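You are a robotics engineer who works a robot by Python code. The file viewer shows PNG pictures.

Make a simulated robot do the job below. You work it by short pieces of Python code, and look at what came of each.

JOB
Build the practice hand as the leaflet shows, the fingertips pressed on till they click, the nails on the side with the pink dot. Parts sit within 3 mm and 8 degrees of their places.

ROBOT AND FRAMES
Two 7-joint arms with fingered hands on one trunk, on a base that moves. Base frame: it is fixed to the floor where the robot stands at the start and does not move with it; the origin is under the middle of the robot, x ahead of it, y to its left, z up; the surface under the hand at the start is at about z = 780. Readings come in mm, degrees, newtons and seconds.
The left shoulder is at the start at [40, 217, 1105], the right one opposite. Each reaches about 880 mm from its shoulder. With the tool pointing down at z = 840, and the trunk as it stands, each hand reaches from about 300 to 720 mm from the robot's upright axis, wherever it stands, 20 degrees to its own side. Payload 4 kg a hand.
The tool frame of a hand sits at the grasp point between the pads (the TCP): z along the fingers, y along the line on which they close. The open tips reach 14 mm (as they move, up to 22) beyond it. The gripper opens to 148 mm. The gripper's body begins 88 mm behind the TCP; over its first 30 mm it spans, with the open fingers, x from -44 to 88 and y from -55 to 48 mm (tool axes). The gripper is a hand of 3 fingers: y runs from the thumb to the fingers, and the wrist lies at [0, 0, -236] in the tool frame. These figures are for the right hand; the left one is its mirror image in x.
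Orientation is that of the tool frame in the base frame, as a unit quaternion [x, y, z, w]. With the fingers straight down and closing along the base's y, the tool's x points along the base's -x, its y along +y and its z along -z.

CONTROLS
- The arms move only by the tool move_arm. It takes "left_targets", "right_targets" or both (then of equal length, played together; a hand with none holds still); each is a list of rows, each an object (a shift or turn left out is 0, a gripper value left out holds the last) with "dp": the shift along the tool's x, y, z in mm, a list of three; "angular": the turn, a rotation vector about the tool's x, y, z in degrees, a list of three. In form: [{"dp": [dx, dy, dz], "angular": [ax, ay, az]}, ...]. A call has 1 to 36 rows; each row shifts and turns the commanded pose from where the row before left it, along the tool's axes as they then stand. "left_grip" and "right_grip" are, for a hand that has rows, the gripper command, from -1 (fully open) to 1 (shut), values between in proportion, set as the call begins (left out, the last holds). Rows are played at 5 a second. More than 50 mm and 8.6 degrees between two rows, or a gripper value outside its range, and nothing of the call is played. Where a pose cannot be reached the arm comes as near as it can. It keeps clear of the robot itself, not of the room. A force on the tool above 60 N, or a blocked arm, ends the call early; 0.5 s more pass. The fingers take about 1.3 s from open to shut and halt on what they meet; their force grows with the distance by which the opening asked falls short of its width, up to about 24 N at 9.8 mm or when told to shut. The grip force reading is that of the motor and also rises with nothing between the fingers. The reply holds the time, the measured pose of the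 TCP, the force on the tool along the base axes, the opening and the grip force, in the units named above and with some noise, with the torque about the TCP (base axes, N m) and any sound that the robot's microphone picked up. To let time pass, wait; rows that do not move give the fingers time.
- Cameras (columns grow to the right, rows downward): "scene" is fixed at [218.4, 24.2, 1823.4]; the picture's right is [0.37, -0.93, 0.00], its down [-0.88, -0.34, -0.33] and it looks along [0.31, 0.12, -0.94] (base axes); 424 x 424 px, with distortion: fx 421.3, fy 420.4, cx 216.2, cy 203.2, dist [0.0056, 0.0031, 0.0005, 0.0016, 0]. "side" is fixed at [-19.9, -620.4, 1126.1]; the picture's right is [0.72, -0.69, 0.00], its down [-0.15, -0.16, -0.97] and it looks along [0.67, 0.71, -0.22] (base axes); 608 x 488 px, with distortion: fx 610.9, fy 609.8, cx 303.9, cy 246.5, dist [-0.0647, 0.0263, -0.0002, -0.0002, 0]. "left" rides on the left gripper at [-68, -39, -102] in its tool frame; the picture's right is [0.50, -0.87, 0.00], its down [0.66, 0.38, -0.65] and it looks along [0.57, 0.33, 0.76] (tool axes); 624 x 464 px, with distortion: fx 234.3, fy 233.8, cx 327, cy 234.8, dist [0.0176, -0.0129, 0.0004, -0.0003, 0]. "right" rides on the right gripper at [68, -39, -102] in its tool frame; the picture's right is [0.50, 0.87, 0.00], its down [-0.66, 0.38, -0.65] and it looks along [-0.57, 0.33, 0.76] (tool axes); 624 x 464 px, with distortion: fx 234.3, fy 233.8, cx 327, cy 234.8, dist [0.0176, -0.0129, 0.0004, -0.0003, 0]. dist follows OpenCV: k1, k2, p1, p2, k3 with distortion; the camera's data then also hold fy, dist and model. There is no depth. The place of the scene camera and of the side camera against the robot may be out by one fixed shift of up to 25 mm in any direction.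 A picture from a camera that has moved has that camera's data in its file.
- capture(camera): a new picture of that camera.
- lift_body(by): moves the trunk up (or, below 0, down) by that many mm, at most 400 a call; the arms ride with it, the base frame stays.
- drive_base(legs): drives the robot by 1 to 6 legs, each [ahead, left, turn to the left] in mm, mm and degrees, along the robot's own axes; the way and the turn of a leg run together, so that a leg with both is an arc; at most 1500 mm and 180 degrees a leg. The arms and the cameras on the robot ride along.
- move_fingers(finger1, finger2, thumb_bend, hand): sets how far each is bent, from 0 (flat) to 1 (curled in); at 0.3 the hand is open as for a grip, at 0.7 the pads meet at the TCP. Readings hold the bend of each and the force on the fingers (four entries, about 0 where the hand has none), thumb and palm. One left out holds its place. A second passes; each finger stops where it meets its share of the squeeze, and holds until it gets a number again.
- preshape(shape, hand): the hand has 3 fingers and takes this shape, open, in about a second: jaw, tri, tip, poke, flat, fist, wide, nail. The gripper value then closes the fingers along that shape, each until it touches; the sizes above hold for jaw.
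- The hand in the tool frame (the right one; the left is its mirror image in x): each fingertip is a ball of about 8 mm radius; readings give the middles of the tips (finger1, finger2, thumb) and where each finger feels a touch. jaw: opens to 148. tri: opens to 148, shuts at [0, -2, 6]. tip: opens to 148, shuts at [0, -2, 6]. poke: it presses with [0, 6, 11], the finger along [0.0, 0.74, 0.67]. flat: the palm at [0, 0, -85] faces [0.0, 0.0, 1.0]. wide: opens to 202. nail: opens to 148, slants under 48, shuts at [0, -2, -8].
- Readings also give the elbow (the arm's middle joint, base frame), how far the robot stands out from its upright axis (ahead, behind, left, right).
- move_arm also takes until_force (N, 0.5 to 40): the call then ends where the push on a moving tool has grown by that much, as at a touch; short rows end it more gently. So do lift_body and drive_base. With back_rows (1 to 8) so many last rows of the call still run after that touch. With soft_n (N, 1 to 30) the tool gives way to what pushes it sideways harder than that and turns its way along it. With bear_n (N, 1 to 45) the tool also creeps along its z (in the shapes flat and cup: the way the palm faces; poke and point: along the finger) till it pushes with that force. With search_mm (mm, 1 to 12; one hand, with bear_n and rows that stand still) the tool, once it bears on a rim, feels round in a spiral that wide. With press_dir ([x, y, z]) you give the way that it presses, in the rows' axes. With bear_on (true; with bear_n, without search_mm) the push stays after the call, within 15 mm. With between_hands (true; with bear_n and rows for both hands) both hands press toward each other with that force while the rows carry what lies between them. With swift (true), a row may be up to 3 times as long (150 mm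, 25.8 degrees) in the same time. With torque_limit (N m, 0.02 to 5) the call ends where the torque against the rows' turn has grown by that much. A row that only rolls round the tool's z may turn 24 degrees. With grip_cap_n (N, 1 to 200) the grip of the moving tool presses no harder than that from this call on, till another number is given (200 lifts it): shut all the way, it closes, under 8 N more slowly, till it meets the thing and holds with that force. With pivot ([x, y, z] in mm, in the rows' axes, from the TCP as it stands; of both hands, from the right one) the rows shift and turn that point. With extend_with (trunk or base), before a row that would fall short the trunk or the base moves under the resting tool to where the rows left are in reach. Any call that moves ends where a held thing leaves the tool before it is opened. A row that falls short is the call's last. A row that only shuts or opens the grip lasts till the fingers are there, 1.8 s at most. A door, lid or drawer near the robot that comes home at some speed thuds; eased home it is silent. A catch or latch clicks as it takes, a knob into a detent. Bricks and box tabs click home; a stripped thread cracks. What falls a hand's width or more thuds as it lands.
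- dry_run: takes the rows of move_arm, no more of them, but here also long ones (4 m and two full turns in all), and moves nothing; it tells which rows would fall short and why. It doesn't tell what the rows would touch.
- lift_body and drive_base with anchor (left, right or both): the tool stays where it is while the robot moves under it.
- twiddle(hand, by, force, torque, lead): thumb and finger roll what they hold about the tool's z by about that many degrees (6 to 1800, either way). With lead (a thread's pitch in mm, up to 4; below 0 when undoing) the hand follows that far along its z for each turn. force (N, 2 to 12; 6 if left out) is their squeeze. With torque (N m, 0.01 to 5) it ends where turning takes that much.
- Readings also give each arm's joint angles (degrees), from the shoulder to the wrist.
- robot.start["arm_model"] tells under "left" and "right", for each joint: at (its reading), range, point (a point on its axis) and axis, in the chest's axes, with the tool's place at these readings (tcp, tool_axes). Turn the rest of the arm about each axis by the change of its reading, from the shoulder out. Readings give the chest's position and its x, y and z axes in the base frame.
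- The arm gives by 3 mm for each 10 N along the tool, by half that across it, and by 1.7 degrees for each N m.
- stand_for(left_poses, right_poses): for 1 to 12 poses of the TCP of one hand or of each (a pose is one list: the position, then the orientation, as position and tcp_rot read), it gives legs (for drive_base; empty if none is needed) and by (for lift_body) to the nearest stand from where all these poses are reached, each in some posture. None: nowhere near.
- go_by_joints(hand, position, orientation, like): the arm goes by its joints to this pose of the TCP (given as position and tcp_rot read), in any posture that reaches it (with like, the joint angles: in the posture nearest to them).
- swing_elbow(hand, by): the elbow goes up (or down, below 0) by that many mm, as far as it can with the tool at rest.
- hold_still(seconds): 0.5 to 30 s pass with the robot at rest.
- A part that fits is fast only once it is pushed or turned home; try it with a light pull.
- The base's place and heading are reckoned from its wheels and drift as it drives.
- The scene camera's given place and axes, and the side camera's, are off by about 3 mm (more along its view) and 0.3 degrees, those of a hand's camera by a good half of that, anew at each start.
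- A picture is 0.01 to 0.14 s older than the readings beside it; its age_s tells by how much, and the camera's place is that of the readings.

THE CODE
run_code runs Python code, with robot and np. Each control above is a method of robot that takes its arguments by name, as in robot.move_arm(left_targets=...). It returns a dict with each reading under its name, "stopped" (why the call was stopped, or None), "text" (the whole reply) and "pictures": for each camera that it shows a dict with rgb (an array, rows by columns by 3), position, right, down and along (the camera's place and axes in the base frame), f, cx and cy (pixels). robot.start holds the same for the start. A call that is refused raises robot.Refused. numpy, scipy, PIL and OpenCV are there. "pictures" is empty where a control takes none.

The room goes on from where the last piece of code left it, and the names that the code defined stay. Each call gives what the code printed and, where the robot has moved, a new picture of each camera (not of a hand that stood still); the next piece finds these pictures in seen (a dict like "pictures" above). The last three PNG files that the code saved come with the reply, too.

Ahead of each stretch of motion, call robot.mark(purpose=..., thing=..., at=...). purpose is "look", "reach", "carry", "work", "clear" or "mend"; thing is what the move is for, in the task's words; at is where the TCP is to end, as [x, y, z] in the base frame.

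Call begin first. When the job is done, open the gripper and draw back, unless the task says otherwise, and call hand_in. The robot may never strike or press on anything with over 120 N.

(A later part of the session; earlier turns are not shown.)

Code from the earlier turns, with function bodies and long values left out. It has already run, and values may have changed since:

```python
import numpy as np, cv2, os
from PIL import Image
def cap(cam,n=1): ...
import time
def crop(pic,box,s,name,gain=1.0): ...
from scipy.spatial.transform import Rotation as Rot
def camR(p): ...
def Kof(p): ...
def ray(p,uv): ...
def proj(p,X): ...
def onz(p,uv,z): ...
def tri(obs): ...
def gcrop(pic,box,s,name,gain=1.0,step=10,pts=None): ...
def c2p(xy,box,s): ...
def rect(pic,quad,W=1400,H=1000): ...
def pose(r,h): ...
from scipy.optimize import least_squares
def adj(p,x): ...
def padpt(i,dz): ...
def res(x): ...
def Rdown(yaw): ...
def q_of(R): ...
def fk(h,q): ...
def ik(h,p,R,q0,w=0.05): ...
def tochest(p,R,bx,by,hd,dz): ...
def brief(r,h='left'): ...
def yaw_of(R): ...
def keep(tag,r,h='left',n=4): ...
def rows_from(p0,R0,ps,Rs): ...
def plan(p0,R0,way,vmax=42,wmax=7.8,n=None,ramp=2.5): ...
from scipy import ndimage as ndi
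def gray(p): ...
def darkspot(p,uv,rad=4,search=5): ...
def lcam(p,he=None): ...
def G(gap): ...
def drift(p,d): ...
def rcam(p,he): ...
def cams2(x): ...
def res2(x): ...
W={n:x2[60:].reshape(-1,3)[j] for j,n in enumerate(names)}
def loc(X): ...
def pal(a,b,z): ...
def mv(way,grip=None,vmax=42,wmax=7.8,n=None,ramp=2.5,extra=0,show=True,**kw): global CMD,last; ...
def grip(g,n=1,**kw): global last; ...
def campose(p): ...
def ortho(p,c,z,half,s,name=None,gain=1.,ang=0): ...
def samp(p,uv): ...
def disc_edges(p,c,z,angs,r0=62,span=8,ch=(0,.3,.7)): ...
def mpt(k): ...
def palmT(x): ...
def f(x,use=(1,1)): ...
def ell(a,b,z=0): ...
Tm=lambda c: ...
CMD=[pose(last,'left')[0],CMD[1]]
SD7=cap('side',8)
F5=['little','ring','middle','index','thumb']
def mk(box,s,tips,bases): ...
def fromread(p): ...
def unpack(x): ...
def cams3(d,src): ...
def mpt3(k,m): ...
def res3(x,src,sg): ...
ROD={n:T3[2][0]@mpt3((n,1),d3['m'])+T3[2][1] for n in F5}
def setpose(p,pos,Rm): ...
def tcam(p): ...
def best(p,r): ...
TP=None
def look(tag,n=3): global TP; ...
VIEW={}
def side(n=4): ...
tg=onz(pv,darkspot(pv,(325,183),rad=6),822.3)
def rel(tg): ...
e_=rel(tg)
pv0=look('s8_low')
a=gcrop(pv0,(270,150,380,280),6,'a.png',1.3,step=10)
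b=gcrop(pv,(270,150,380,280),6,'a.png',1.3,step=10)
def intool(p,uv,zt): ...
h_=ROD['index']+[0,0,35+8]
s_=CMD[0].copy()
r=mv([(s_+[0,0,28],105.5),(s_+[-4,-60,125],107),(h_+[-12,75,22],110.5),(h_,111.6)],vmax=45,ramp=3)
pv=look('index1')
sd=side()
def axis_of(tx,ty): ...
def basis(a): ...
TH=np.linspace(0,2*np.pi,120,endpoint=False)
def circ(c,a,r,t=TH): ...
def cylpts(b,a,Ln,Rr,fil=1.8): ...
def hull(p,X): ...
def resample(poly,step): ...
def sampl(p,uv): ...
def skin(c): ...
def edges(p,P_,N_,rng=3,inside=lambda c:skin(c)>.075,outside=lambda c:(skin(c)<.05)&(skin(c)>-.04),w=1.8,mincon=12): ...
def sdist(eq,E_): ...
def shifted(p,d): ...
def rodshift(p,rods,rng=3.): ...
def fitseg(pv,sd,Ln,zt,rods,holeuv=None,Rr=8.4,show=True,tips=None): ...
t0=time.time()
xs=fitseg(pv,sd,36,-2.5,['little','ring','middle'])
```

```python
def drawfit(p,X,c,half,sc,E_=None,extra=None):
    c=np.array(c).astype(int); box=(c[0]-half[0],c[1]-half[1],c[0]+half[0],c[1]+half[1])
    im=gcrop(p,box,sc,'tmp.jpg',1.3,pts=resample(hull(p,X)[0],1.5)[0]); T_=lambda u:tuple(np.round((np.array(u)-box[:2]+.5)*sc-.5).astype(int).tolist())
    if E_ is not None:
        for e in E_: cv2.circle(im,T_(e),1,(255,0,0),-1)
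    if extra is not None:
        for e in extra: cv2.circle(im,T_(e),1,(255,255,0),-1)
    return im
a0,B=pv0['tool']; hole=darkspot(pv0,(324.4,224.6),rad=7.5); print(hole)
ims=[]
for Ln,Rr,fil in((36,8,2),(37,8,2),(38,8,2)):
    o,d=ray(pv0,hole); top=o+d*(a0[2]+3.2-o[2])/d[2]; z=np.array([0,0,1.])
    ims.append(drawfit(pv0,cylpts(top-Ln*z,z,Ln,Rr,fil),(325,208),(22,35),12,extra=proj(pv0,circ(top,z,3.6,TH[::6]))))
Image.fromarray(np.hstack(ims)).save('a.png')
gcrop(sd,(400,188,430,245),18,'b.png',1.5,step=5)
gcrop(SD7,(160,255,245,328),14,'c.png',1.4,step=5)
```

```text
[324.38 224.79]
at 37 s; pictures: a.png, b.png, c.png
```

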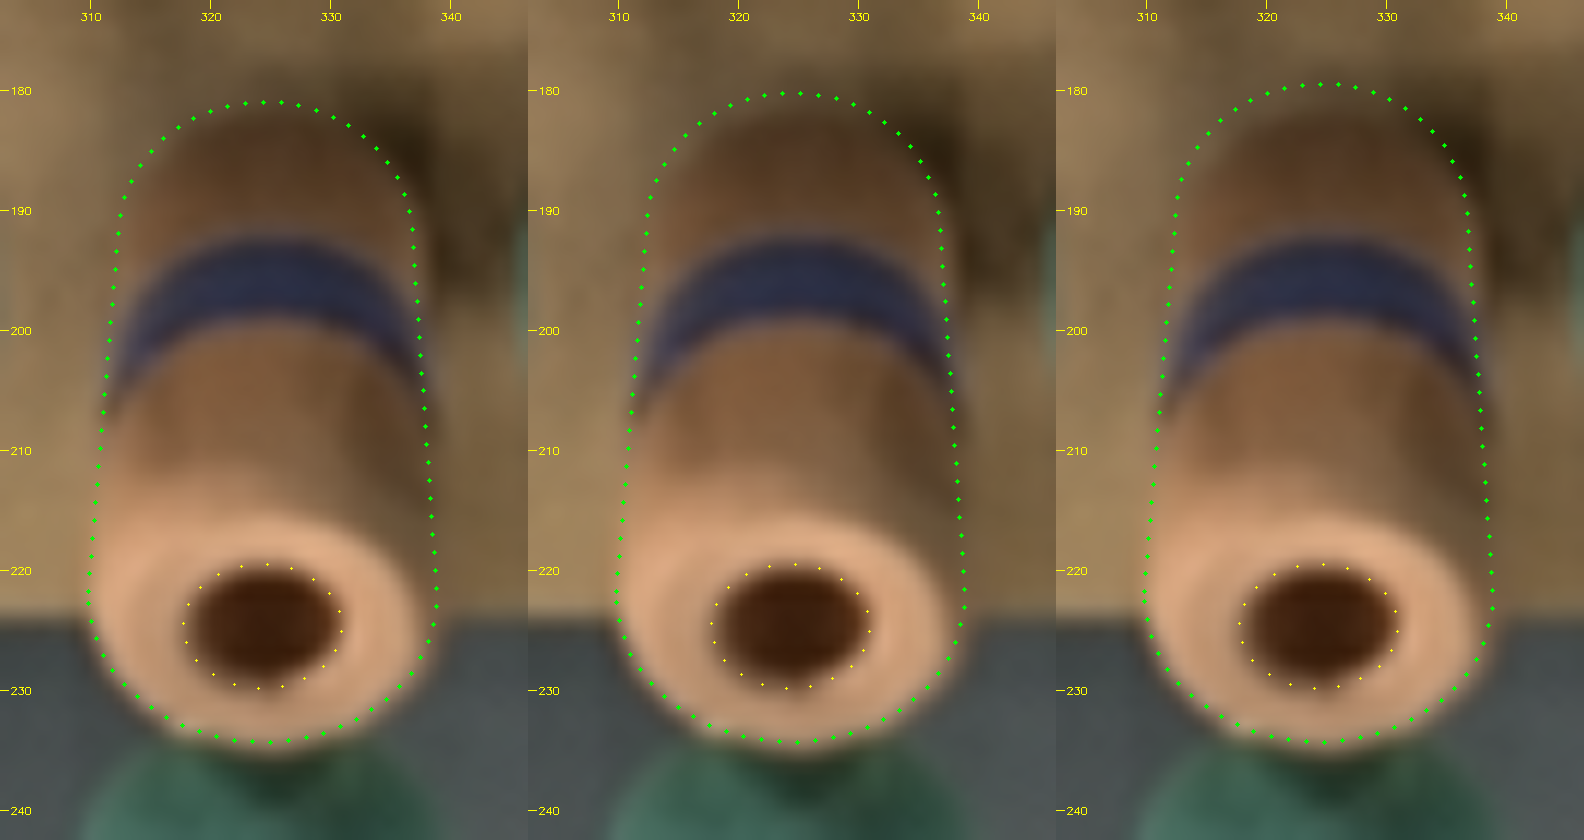

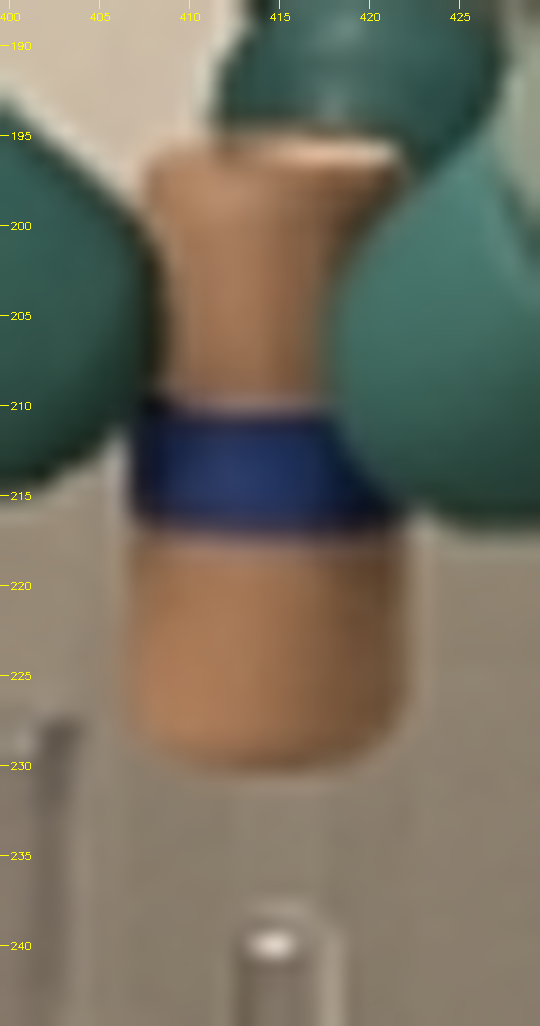

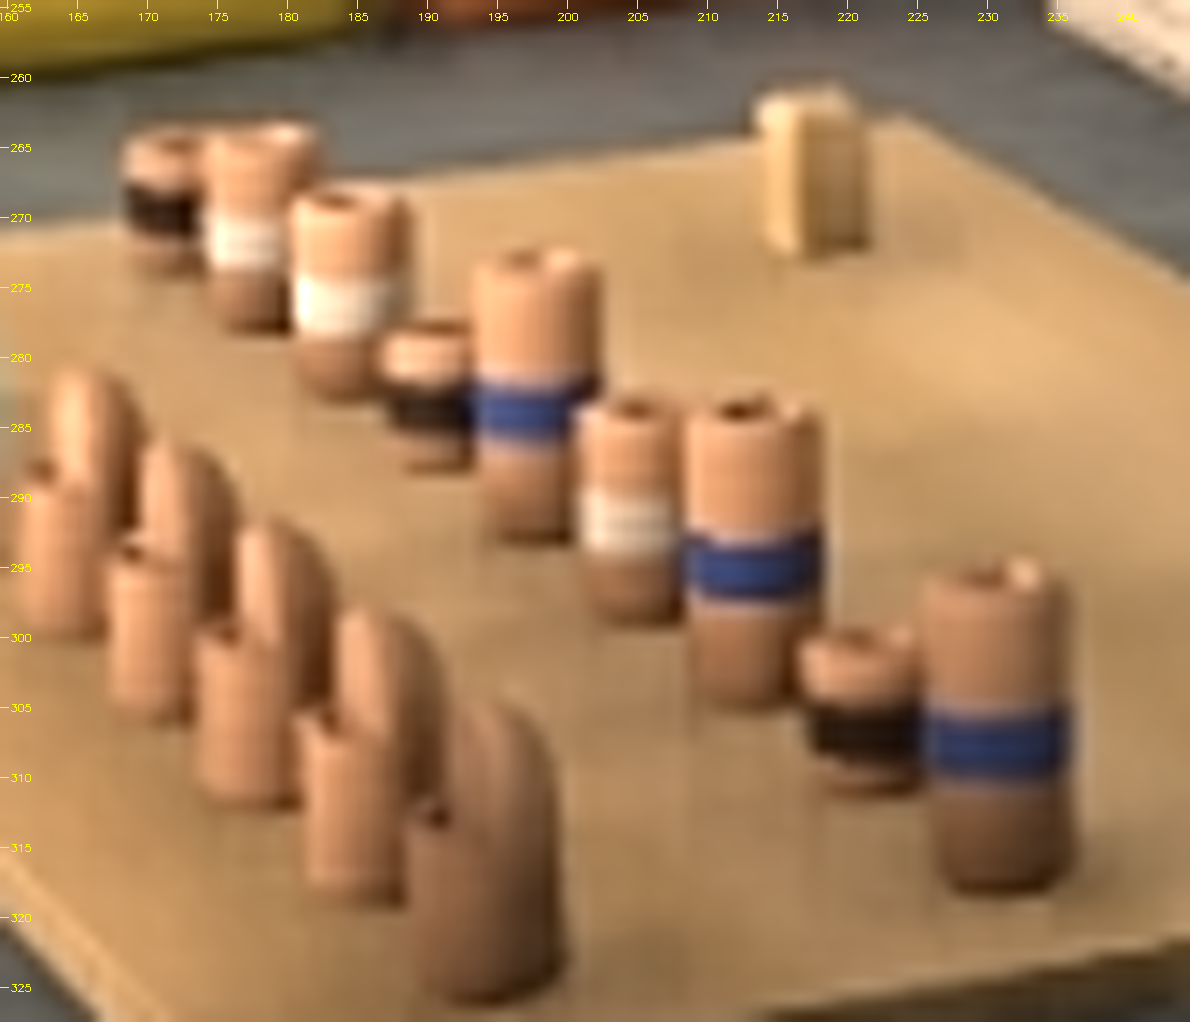

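```python
def cylpts(b,a,Ln,Rr,fil=3.0):
    out=[]
    for ph in np.radians([0,22,45,68,90]):
        rr=Rr-fil+fil*np.cos(ph); dz=fil-fil*np.sin(ph)
        out+= [circ(b+a*dz,a,rr),circ(b+a*(Ln-dz),a,rr)]
    return np.vstack(out)
z=np.array([0,0,1.])
for Ln,Rr,fil in((36,8.1,3),(35,8.1,3),(35,8.1,2.5)):
    print(proj(pv0,cylpts(top-Ln*z,z,Ln,Rr,fil))[:,1].min())
def fitseg(pv,sd,Ln,zt,rods,holeuv=None,Rr=8.1,show=True,tips=None,leanp=5):
    a0,B=pv['tool']; top=a0+B@np.array([0,1.5,zt])
    hole=darkspot(pv,proj(pv,top) if holeuv is None else holeuv,rad=7.5)
    tips=tips or rodshift(pv,rods)
    o,d=ray(pv,hole); top=o+d*(top[2]-o[2])/d[2]
    x=np.r_[top-[0,0,Ln],0,0,0,0,0]
    for it,rng in enumerate((4,2.5,1.5)):
        X=cylpts(x[:3],axis_of(*x[3:5]),Ln,Rr); pl=shifted(pv,x[5:8])
        EL=edges(pl,*resample(hull(pl,X)[0],1.),rng=rng); ES=edges(sd,*resample(hull(sd,X)[0],.8),rng=rng,w=1.5)
        ES=ES[ES[:,1]>proj(sd,x[:3]+[0,0,Ln-4])[1]]
        def f(x):
            ax=axis_of(*x[3:5]); X=cylpts(x[:3],ax,Ln,Rr); pl=shifted(pv,x[5:8]); r=[]
            if len(EL): r+=list(sdist(hull(pl,X)[1],EL)/.6)
            if len(ES): r+=list(sdist(hull(sd,X)[1],ES)/.5)
            r+=list((proj(pl,x[:3]+ax*Ln)-hole)/.2)
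            for n,uv in tips.items(): r+=list((proj(pl,ROD[n])-uv)/.35)
            r+=list(x[5:8]/.8)+[(x[2]+Ln-x[7]-(a0[2]-zt))/2]+list(x[3:5]/leanp)
            return np.array(r)
        s=least_squares(f,x,loss='soft_l1',x_scale='jac',max_nfev=25); x=s.x
    ax=axis_of(*x[3:5]); pl=shifted(pv,x[5:8]); X=cylpts(x[:3],ax,Ln,Rr)
    print('bottom',x[:3],'lean',x[3:5],'cam shift',x[5:8],'n',len(EL),len(ES),'cost %.1f'%s.cost,'top in tool',(x[:3]+ax*Ln-a0-x[5:8])@B)
    if show:
        ex=lambda p:np.vstack([proj(p,circ(ROD[n],z,3.0,TH[::10])) for n in F5]+[proj(p,circ(x[:3]+ax*Ln,ax,3.6,TH[::10]))])
        Image.fromarray(np.hstack([drawfit(pl,X,proj(pl,x[:3]),(45,70),6,EL,ex(pl)),drawfit(sd,X,proj(sd,x[:3]),(30,42),10,ES,ex(sd))])).save('a.png')
    return x
xs=fitseg(pv,sd,35.3,-3.2,['little','ring','middle']); print(ROD['index']-xs[:3])
```

```text
181.4476608991188
182.2170163693087
181.92349412696382
bottom [ 505.6  -233.84  984.24] lean [-2.6  -0.13] cam shift [-0.8  0.5  0.6] n 18 46 cost 7.4 top in tool [-0.75  1.96 -2.06]
[  2.78  -0.14 -12.28]
at 37 s; pictures: a.png
```

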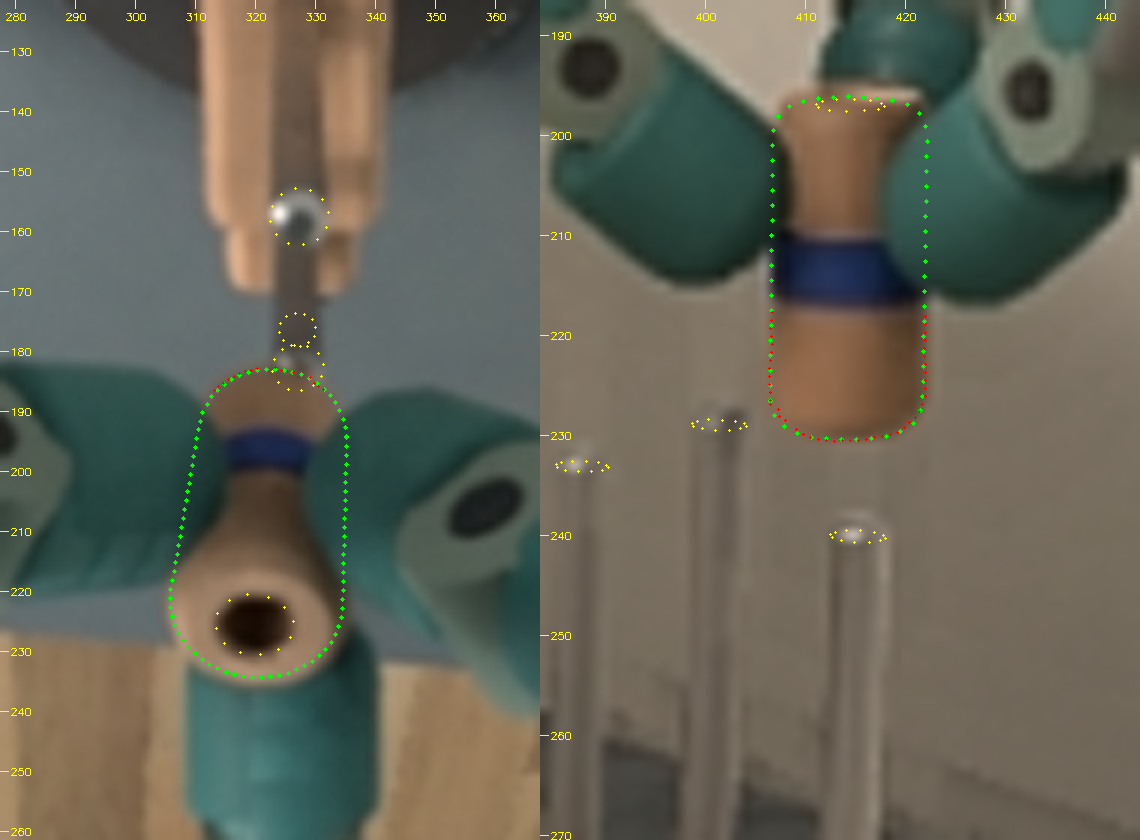

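```python
def aligned(x,tg,lean0=(-.3,-.1),maxrot=8):
    """commanded pose that stands the part upright with its bottom point at tg"""
    ax=axis_of(*x[3:5]); a1=axis_of(*lean0); rv=np.cross(ax,a1); Rc=Rot.from_rotvec(rv).as_matrix()
    pt=TP[0]+x[5:8]; relv=x[:3]-pt
    return CMD[0]+(np.array(tg)-Rc@relv)-pt, Rc@CMD[1]
PT=910.3
tg=ROD['index'].copy()
p1,R1_=aligned(xs,tg+[0,0,5]); p2=p1+[0,0,-(tg[2]+5-PT-1.0)]
robot.mark(purpose='carry',thing='blue segment onto the index rod',at=p2.tolist())
r=mv([(p1,R1_),(p1+[0,0,-12],R1_),(p2,R1_)],vmax=5,wmax=1.2,ramp=1.5,until_force=4)
pv=look('index1_in'); sd=side(); print(r['left_fingertips'],r['left_finger forces'])
gcrop(pv,(270,130,380,280),6,'a.png',1.3,step=10)
gcrop(sd,(360,200,460,320),8,'b.png',1.5,step=10)
```

```text
t 39.0 stop stopped in row 6 (left hand): the force on the tool changed by as much as was asked; the commanded pose now lies on the row's line, as far along as the tool got p [ 512.3 -234.5 1004.7] yaw 111.8 zax [-0.037, 0.006, -0.999] F [0.2, 0.1, 1.5] M [0.0, 0.01, 0.03] gap 14.5 gf 10.0
   > left joints allow a turn about the tool's z of: [240.0, -120.0]
   > stopped in row 6 (left hand): the force on the tool changed by as much as was asked; the commanded pose now lies on the row's line, as far along as the tool got
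   rows 17 err [-0.18 -0.39 62.73] rot [ 0.37 -0.18  0.15]
   tool [ 511.16 -235.16 1005.01] yaw 111.75 cam-read [-2.29 -1.32  0.62] vs cmd [-1.14 -0.66  0.31]
[[-13.0, 7.1, 4.9], [12.4, 6.6, 4.9], [-0.4, -11.2, 4.7]] [9.7, 7.9, 0.1, 0.0, 8.1, 0.0]
at 39 s; pictures: scene, left, side, a.png, b.png
```

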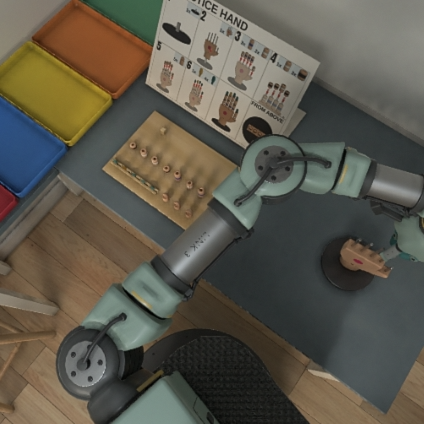

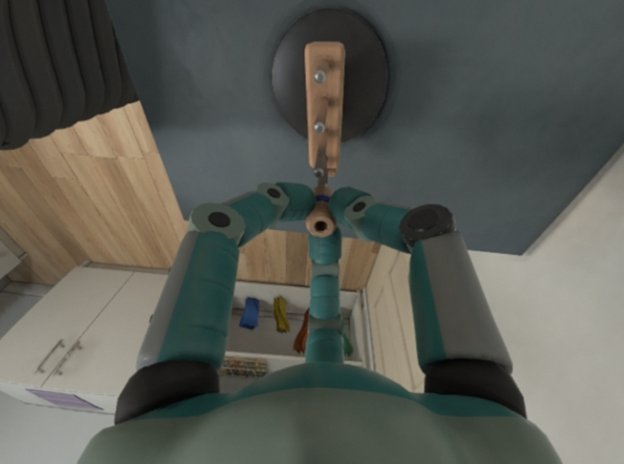

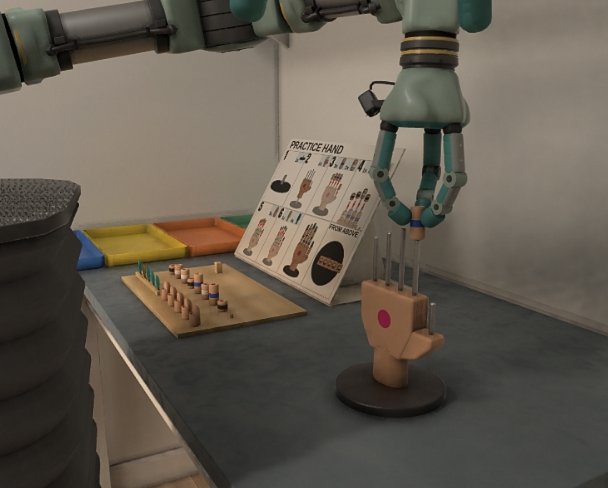

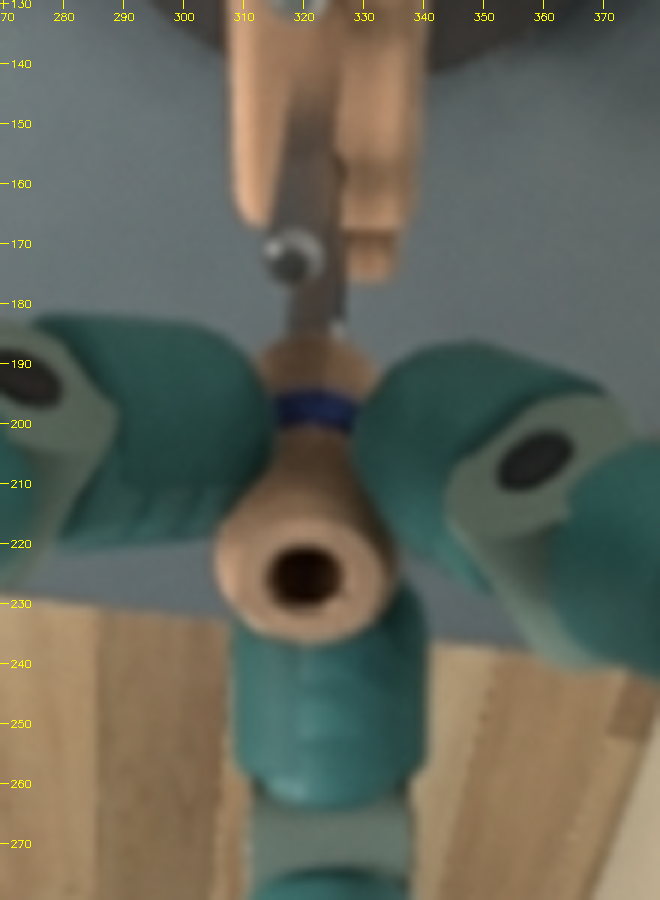

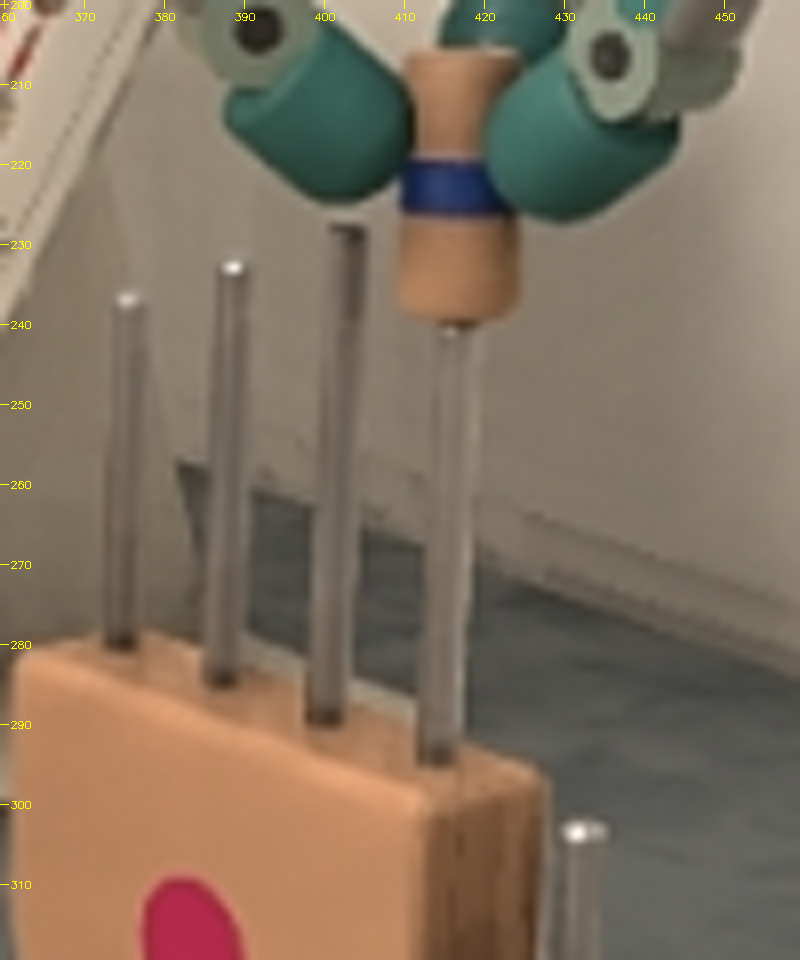

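```python
def skimg(p): f=ndi.gaussian_filter(p['frgb'],(.6,.6,0)); return np.clip((skin(f)-.02)/.07,0,1)
REFK=skimg(SD7)
def palmshift(sd,ref=None):
    """sideways shift of the palm in the side picture, px: at row 240 and at row 380"""
    A=REFK if ref is None else ref; Bk=skimg(sd); vv,uu=np.mgrid[296:386,352:450]
    m=~((uu>420)&(vv<334))&(ndi.gaussian_gradient_magnitude(A,1)[vv,uu]>.05); vv=vv[m].astype(float);uu=uu[m].astype(float); a=A[vv.astype(int),uu.astype(int)]
    f=lambda q:ndi.map_coordinates(Bk,[vv+q[2],uu+q[1]+(q[0]-q[1])*(380-vv)/140],order=1)-a
    return least_squares(f,[.3,.1,.1],loss='soft_l1',f_scale=.1).x
print('now',palmshift(sd))
sd_in=sd; pv_in=pv
pvh=VIEW['index1']
def fitseg(pv,sd,Ln,zt,rods,holeuv=None,Rr=8.1,show=True,tips=None,leanp=5,fil=3.6):
    a0,B=pv['tool']; top=a0+B@np.array([0,1.5,zt])
    hole=darkspot(pv,proj(pv,top) if holeuv is None else holeuv,rad=7.5)
    tips=tips or rodshift(pv,rods,4.); ps=palmshift(sd)
    o,d=ray(pv,hole); top=o+d*(top[2]-o[2])/d[2]
    x=np.r_[top-[0,0,Ln],0,0,0,0,0,0,0]
    RP=lambda n,x:ROD[n]+np.r_[x[8:10],0]*(ROD[n][2]-792)/180
    for it,rng in enumerate((4,2.5,1.5)):
        X=cylpts(x[:3],axis_of(*x[3:5]),Ln,Rr,fil); pl=shifted(pv,x[5:8])
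        EL=edges(pl,*resample(hull(pl,X)[0],1.),rng=rng); ES=edges(sd,*resample(hull(sd,X)[0],.8),rng=rng,w=1.5)
        ES=ES[ES[:,1]>proj(sd,x[:3]+[0,0,Ln-4])[1]]
        def f(x):
            ax=axis_of(*x[3:5]); X=cylpts(x[:3],ax,Ln,Rr,fil); pl=shifted(pv,x[5:8]); r=[]
            if len(EL): r+=list(sdist(hull(pl,X)[1],EL)/.6)
            if len(ES): r+=list(sdist(hull(sd,X)[1],ES)/.5)
            r+=list((proj(pl,x[:3]+ax*Ln)-hole)/.2)
            for n,uv in tips.items(): r+=list((proj(pl,RP(n,x))-uv)/.35)
            r+=[(proj(sd,RP('index',x))[0]-proj(sd,ROD['index'])[0]-ps[0])/.15]+list(x[8:10]/1.5)
            r+=list(x[5:8]/.8)+[(x[2]+Ln-x[7]-(a0[2]-zt))/2]+list(x[3:5]/leanp)
            return np.array(r)
        s=least_squares(f,x,loss='soft_l1',x_scale='jac',max_nfev=25); x=s.x
    ax=axis_of(*x[3:5]); pl=shifted(pv,x[5:8]); X=cylpts(x[:3],ax,Ln,Rr,fil)
    global RODN; RODN={n:RP(n,x) for n in F5}
    print('bottom',x[:3],'lean',x[3:5],'cam shift',x[5:8],'palm',x[8:10],'n',len(EL),len(ES),'cost %.1f'%s.cost,'top in tool',(x[:3]+ax*Ln-a0-x[5:8])@B)
    print('tip res',{n:np.round(proj(pl,RODN[n])-uv,1).tolist() for n,uv in tips.items()})
    if show:
        ex=lambda p:np.vstack([proj(p,circ(RODN[n],z,3.0,TH[::10])) for n in F5]+[proj(p,circ(x[:3]+ax*Ln,ax,3.6,TH[::10]))])
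        Image.fromarray(np.hstack([drawfit(pl,X,proj(pl,x[:3]),(45,70),6,EL,ex(pl)),drawfit(sd,X,proj(sd,x[:3]),(30,42),10,ES,ex(sd))])).save('a.png')
    return x
xs=fitseg(pv,sd,36,-3.2,['little','ring','middle']); print(RODN['index']-xs[:3])
gcrop(sd,(402,222,432,255),24,'b.png',1.6,step=5)
```

```text
now [1.52 0.16 0.43]
bottom [ 507.69 -236.36  972.93] lean [4.21 4.27] cam shift [ 0.14 -2.19 -3.08] palm [ 0.3  -1.38] n 6 44 cost 34.2 top in tool [-3.89 -0.23 -6.74]
tip res {'little': [-4.0, 0.8], 'ring': [0.4, -0.2], 'middle': [1.1, 0.0]}
[ 0.98  0.99 -0.97]
at 39 s; pictures: a.png, b.png
```

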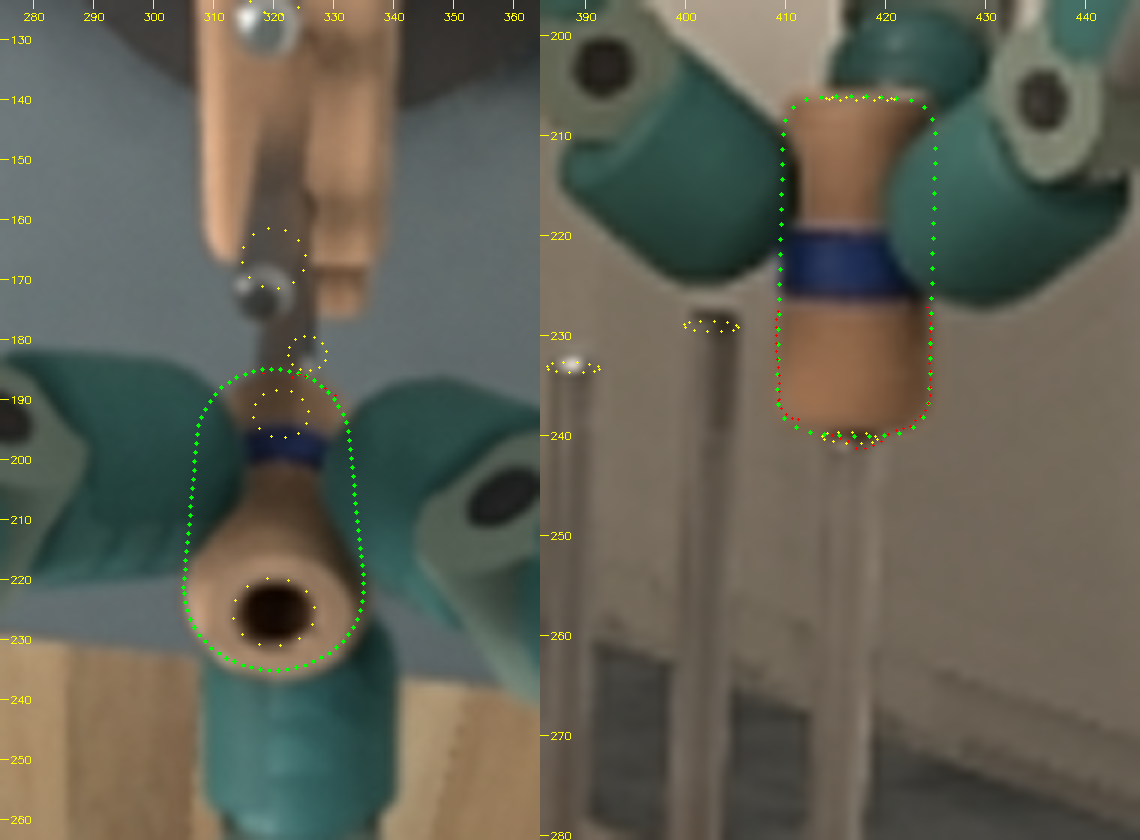

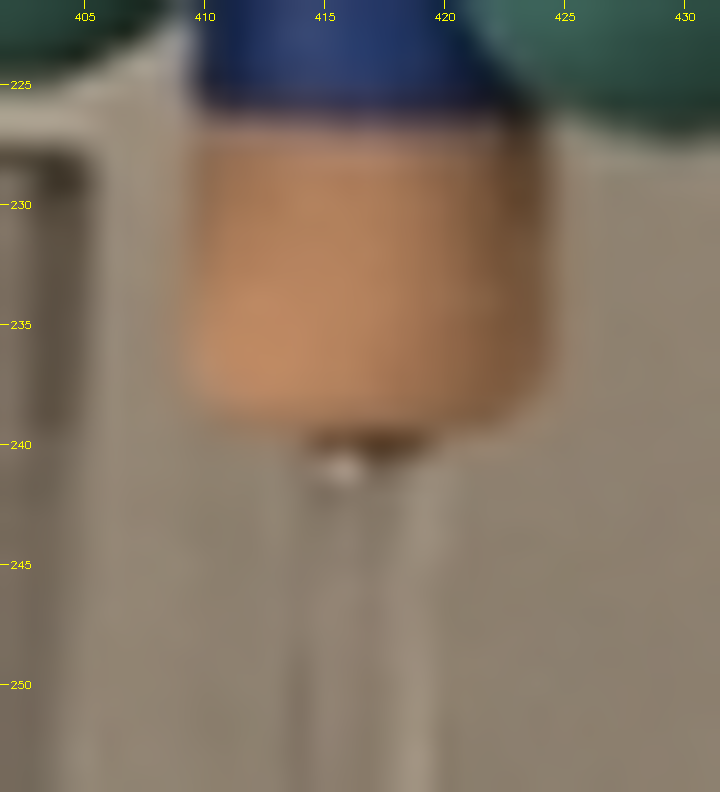

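```python
rim=lambda p:proj(p,circ(np.array([513.7,-201.6,791.]),z,65,TH[::2]))
a=gcrop(pvh,(265,0,395,200),5,'a.png',1.5,step=10,pts=np.vstack([proj(pvh,np.array([ROD[n] for n in F5])),rim(pvh)]))
b=gcrop(pv,(265,0,395,200),5,'a.png',1.5,step=10,pts=np.vstack([proj(pv,np.array([ROD[n] for n in F5])),rim(pv)]))
Image.fromarray(np.hstack([a,b])).save('a.png')
print(proj(pv,np.array([ROD[n] for n in F5])))
```

```text
[[321.65  67.77]
 [320.92 119.96]
 [320.33 165.58]
 [321.58 191.22]
 [326.01 182.11]]
at 39 s; pictures: a.png
```

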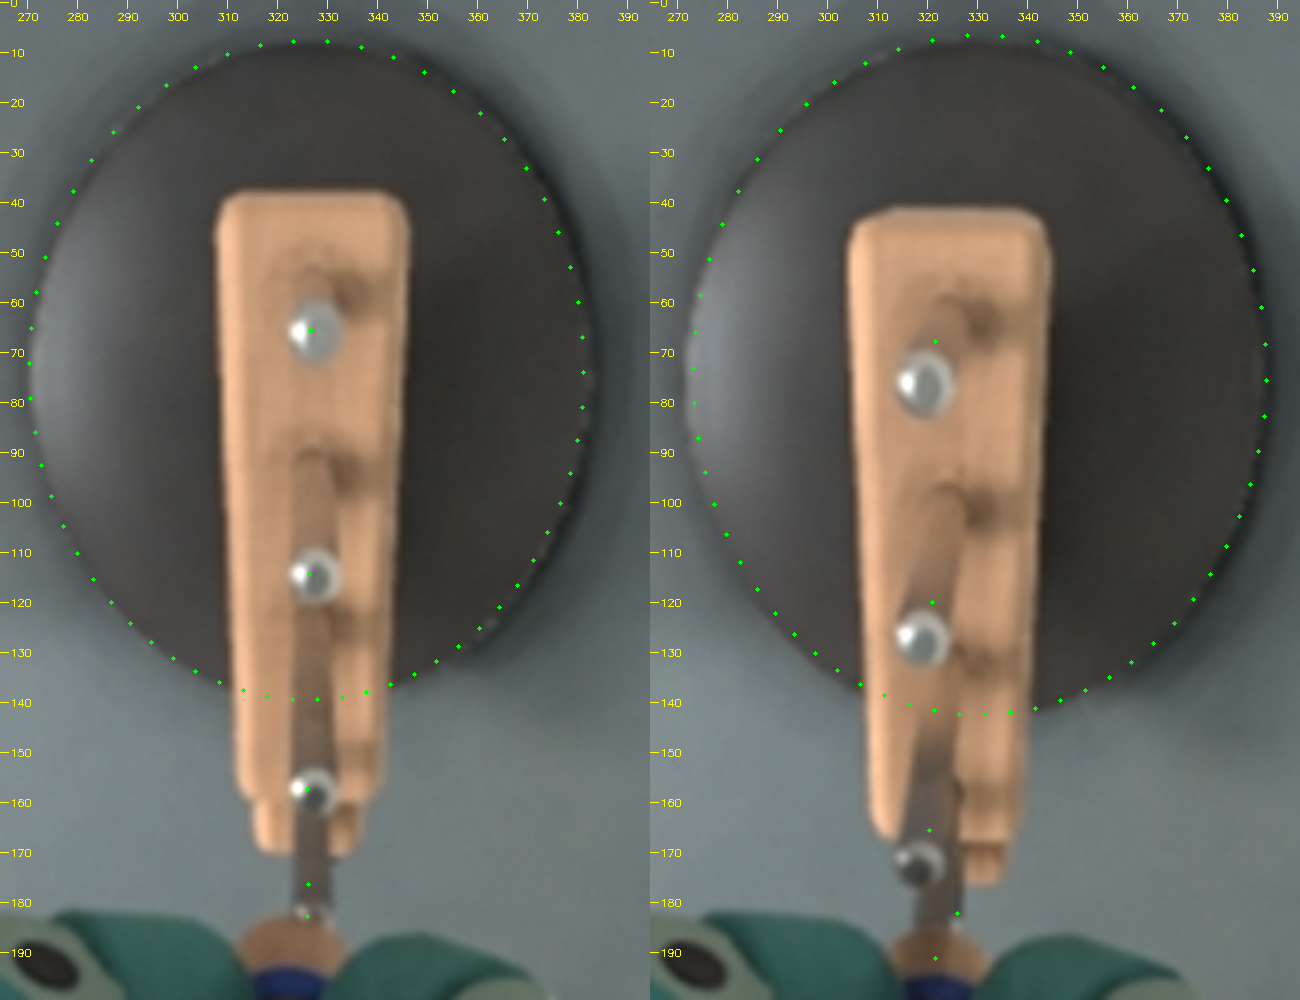

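```python
PB=np.array([514.3,-201.5,792.]); uP=ROD['little']-ROD['thumb'];uP[2]=0;uP/=np.linalg.norm(uP); nP=np.array([uP[1],-uP[0],0])
def palmmap(X,q):
    """q: shift at 180 mm height in x, y (mm), yaw (deg)"""
    Rm=Rot.from_rotvec([-q[1]/180,q[0]/180,np.radians(q[2])]).as_matrix()
    lift=np.hypot(24*(q[:2]@uP[:2]),15*(q[:2]@nP[:2]))/180
    return (X-PB)@Rm.T+PB+[0,0,lift]
def rodshift(p,rods,rng=3.,base=None):
    g=np.arange(-rng,rng+.01,.15); out={}; D=np.stack(np.meshgrid(g,g),-1).reshape(-1,1,2)
    for n in rods:
        c=proj(p,ROD[n]); ring=proj(p,circ(ROD[n],z,3.0,TH[::4]))-c; N_=ring/np.linalg.norm(ring,axis=1)[:,None]
        if base is not None: c=np.array(base[n])
        e=np.linalg.norm(sampl(p,c+ring+D+N_*.7)-sampl(p,c+ring+D-N_*.7),axis=-1)
        out[n]=c+D[np.argmax(np.sqrt(np.minimum(e,70)).mean(1)),0]
    return out
def fitseg(pv,sd,Ln,zt,rods,holeuv=None,Rr=8.1,show=True,tips=None,leanp=5,fil=3.6,palmp=1.,rng0=4):
    a0,B=pv['tool']; top=a0+B@np.array([0,1.5,zt])
    hole=darkspot(pv,proj(pv,top) if holeuv is None else holeuv,rad=7.5)
    tips=tips or rodshift(pv,rods,2.7); ps=palmshift(sd)
    o,d=ray(pv,hole); top=o+d*(top[2]-o[2])/d[2]
    x=np.r_[top-[0,0,Ln],0,0,0,0,0,0.01,0.01,0]
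    RP=lambda n,x:palmmap(ROD[n],x[8:11])
    for it,rng in enumerate((rng0,2.5,1.5)):
        X=cylpts(x[:3],axis_of(*x[3:5]),Ln,Rr,fil); pl=shifted(pv,x[5:8])
        EL=edges(pl,*resample(hull(pl,X)[0],.7),rng=rng,inside=lambda c:skin(c)>.07,outside=lambda c:(skin(c)<.055)&(skin(c)>-.04)); ES=edges(sd,*resample(hull(sd,X)[0],.8),rng=rng,w=1.5)
        ES=ES[ES[:,1]>proj(sd,x[:3]+[0,0,Ln-4])[1]]
        def f(x):
            ax=axis_of(*x[3:5]); X=cylpts(x[:3],ax,Ln,Rr,fil); pl=shifted(pv,x[5:8]); r=[]
            if len(EL): r+=list(sdist(hull(pl,X)[1],EL)/.6)
            if len(ES): r+=list(sdist(hull(sd,X)[1],ES)/.5)
            r+=list((proj(pl,x[:3]+ax*Ln)-hole)/.2)
            for n,uv in tips.items(): r+=list((proj(pl,RP(n,x))-uv)/.35)
            r+=[(proj(sd,RP('index',x))[0]-proj(sd,ROD['index'])[0]-ps[0])/.15]+list(x[8:11]/palmp)
            r+=list(x[5:8]/.8)+[(x[2]+Ln-x[7]-(a0[2]-zt))/2]+list(x[3:5]/leanp)
            return np.array(r)
        s=least_squares(f,x,loss='soft_l1',x_scale='jac',max_nfev=30); x=s.x
    ax=axis_of(*x[3:5]); pl=shifted(pv,x[5:8]); X=cylpts(x[:3],ax,Ln,Rr,fil)
    global RODN; RODN={n:RP(n,x) for n in F5}
    print('bottom',x[:3],'lean',x[3:5],'cam shift',x[5:8],'palm',x[8:11],'n',len(EL),len(ES),'cost %.1f'%s.cost,'top in tool',(x[:3]+ax*Ln-a0-x[5:8])@B)
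    print('tip res',{n:np.round(proj(pl,RODN[n])-uv,1).tolist() for n,uv in tips.items()},'side shift',ps)
    if show:
        ex=lambda p:np.vstack([proj(p,circ(RODN[n],z,3.0,TH[::10])) for n in F5]+[proj(p,circ(x[:3]+ax*Ln,ax,3.6,TH[::10]))])
        Image.fromarray(np.hstack([drawfit(pl,X,proj(pl,x[:3]),(45,70),6,EL,ex(pl)),drawfit(sd,X,proj(sd,x[:3]),(30,42),10,ES,ex(sd))])).save('a.png')
    return x
tp_=rodshift(pv,['little','ring','middle'],1.2,base=dict(little=(319.3,76.5),ring=(318.8,127.2),middle=(318.1,172.2))); print(tp_)
xs=fitseg(pv,sd,36,-3.2,None,tips=tp_,palmp=4); print(RODN['index']-xs[:3])
```

```text
{'little': array([319.75,  76.8 ]), 'ring': array([319.25, 127.65]), 'middle': array([318.7, 172.5])}
bottom [ 508.2  -236.04  972.89] lean [2.29 3.88] cam shift [ 0.21  0.22 -0.09] palm [-1.39 -3.37 -0.27] n 38 44 cost 17.3 top in tool [-1.94  1.24 -3.78]
tip res {'little': [0.2, -0.1], 'ring': [-0.2, 0.1], 'middle': [-0.3, -0.3]} side shift [1.52 0.16 0.43]
[-1.37 -1.27 -1.14]
at 39 s; pictures: a.png
```

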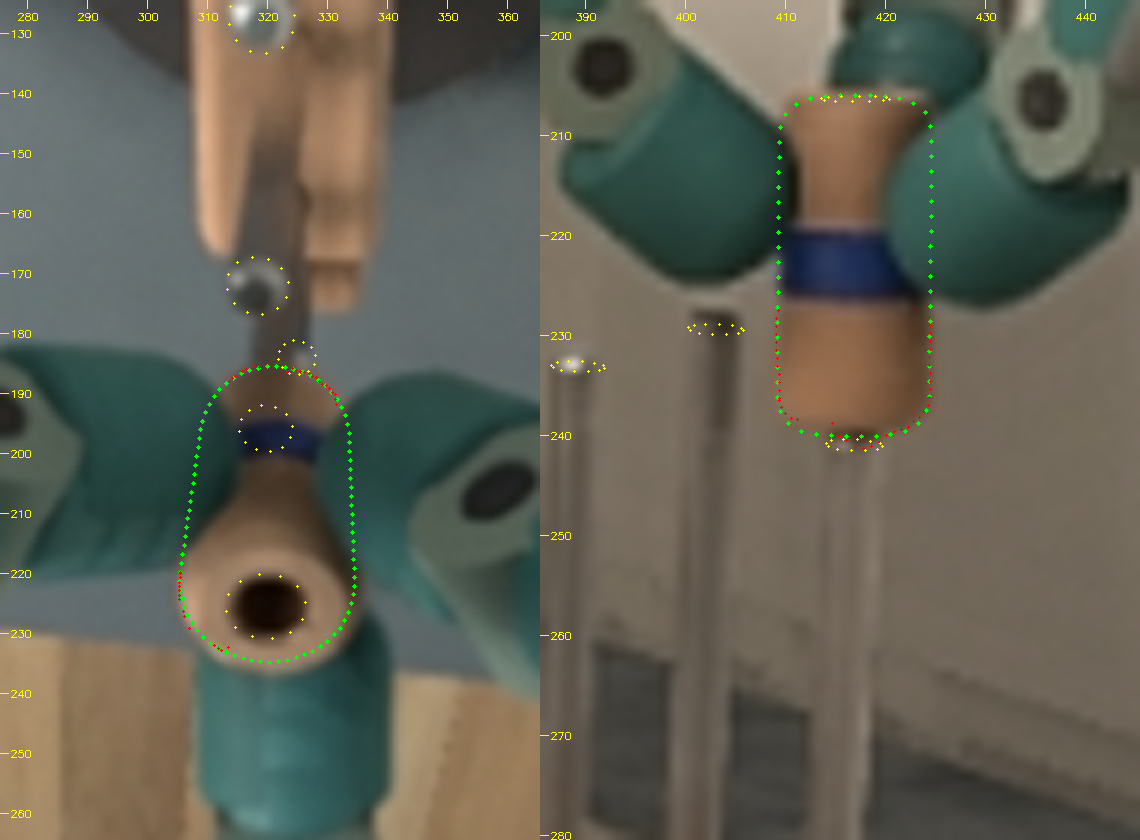

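```python
CMD[0]=TP[0]+[0.6,0.3,-0.5]
p1,R1_=aligned(xs,ROD['index']+[0,0,6])
robot.mark(purpose='mend',thing='blue segment onto the index rod',at=p1.tolist())
r=mv([(CMD[0]+[0,0,5],CMD[1]),(p1,R1_)],vmax=4,wmax=2,ramp=1.5)
pv=look('index1b'); sd=side()
xs=fitseg(pv,sd,36,-3.5,['little','ring','middle']); print(RODN['index']-xs[:3])
```

```text
t 40.4 stop None p [ 511.5 -234.8 1009.5] yaw 111.6 zax [0.006, 0.073, -0.997] F [-0.1, 0.1, 1.1] M [0.0, -0.01, 0.01] gap 14.5 gf 8.4
   > left joints allow a turn about the tool's z of: [240.0, -120.0]
   rows 5 err [ 1.02  0.22 -0.19] rot [ 0.25 -0.08 -0.  ]
   tool [ 510.5  -234.75 1009.88] yaw 111.67 cam-read [-2.01  0.1   0.76] vs cmd [0.01 0.27 0.19]
bottom [ 509.4  -232.63  976.97] lean [-2.29 -2.96] cam shift [-0.15  0.2  -0.21] palm [ 0.29 -0.26 -0.46] n 28 44 cost 8.8 top in tool [-1.15  2.09 -3.23]
tip res {'little': [0.0, -0.0], 'ring': [-0.0, 0.1], 'middle': [-0.2, -0.3]} side shift [ 0.1   0.08 -0.11]
[-1.   -1.56 -5.01]
at 40 s; pictures: scene, left, side, a.png
```

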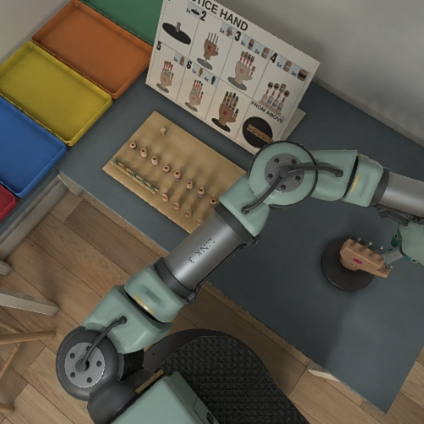

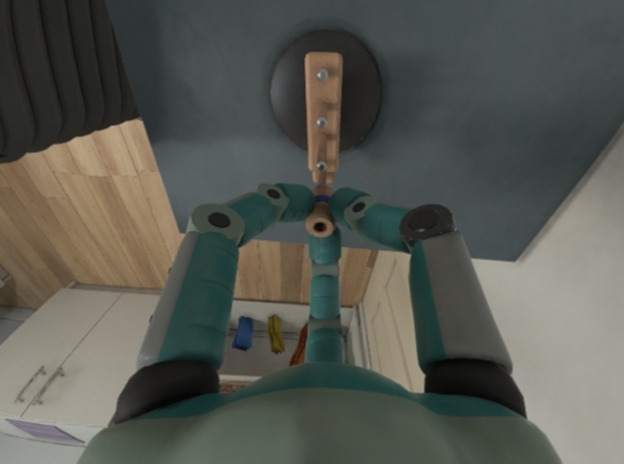

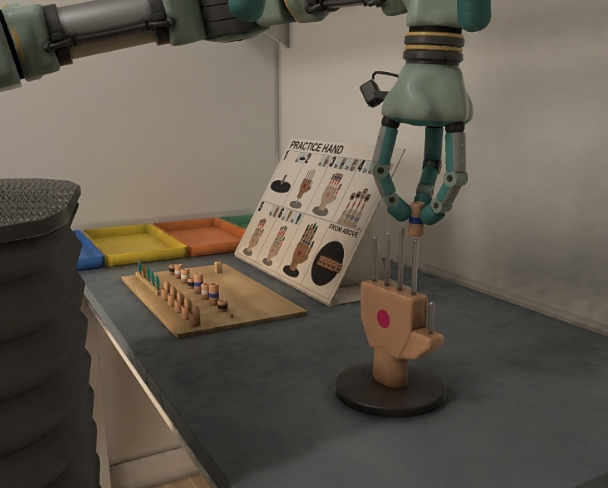

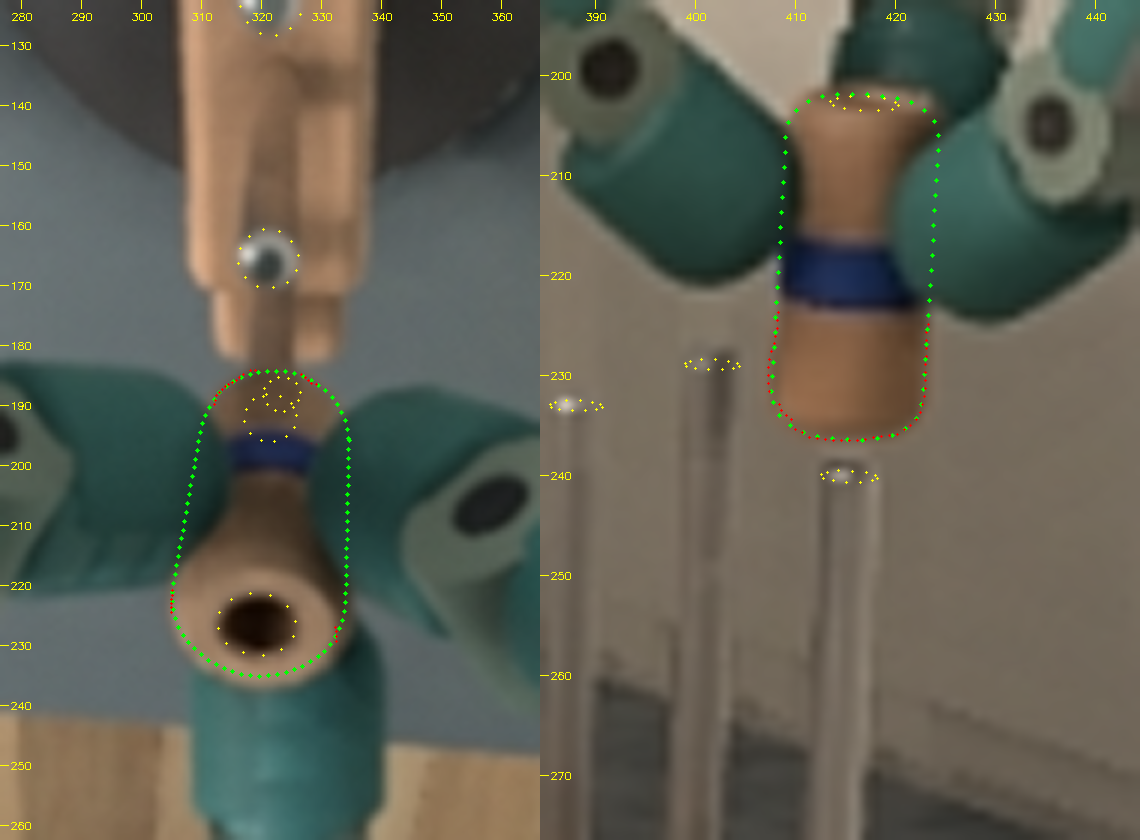

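```python
d_=RODN['index']-xs[:3]
robot.mark(purpose='carry',thing='blue segment onto the index rod',at=(CMD[0]+[d_[0],d_[1],-65]).tolist())
r=mv([(CMD[0]+[d_[0],d_[1],-1.8],CMD[1])],n=2)
pv=look('index1c'); sd=side()
xs=fitseg(pv,sd,36,-3.5,['little','ring','middle']); print(RODN['index']-xs[:3])
```

```text
t 41.3 stop None p [ 510.8 -235.6 1007.4] yaw 111.7 zax [0.007, 0.07, -0.997] F [-0.4, 0.3, 0.4] M [0.02, 0.01, -0.01] gap 12.1 gf 7.4
   > left joints allow a turn about the tool's z of: [240.0, -120.0]
   rows 2 err [ 1.31  0.99 -0.49] rot [ 0.1  -0.11  0.09]
   tool [ 509.57 -235.92 1007.82] yaw 111.73 cam-read [-2.46 -0.64  0.83] vs cmd [ 0.08  0.66 -0.08]
bottom [ 507.69 -233.36  975.19] lean [-0.15 -2.68] cam shift [-0.21  0.18 -0.28] palm [ 0.58 -0.24 -0.52] n 36 38 cost 14.5 top in tool [-1.53  1.27 -3.57]
tip res {'little': [0.1, -0.3], 'ring': [-0.1, 0.1], 'middle': [-0.3, -0.0]} side shift [ 0.15  0.06 -0.11]
[ 0.96 -0.8  -3.2 ]
at 41 s; pictures: scene, side, a.png
```

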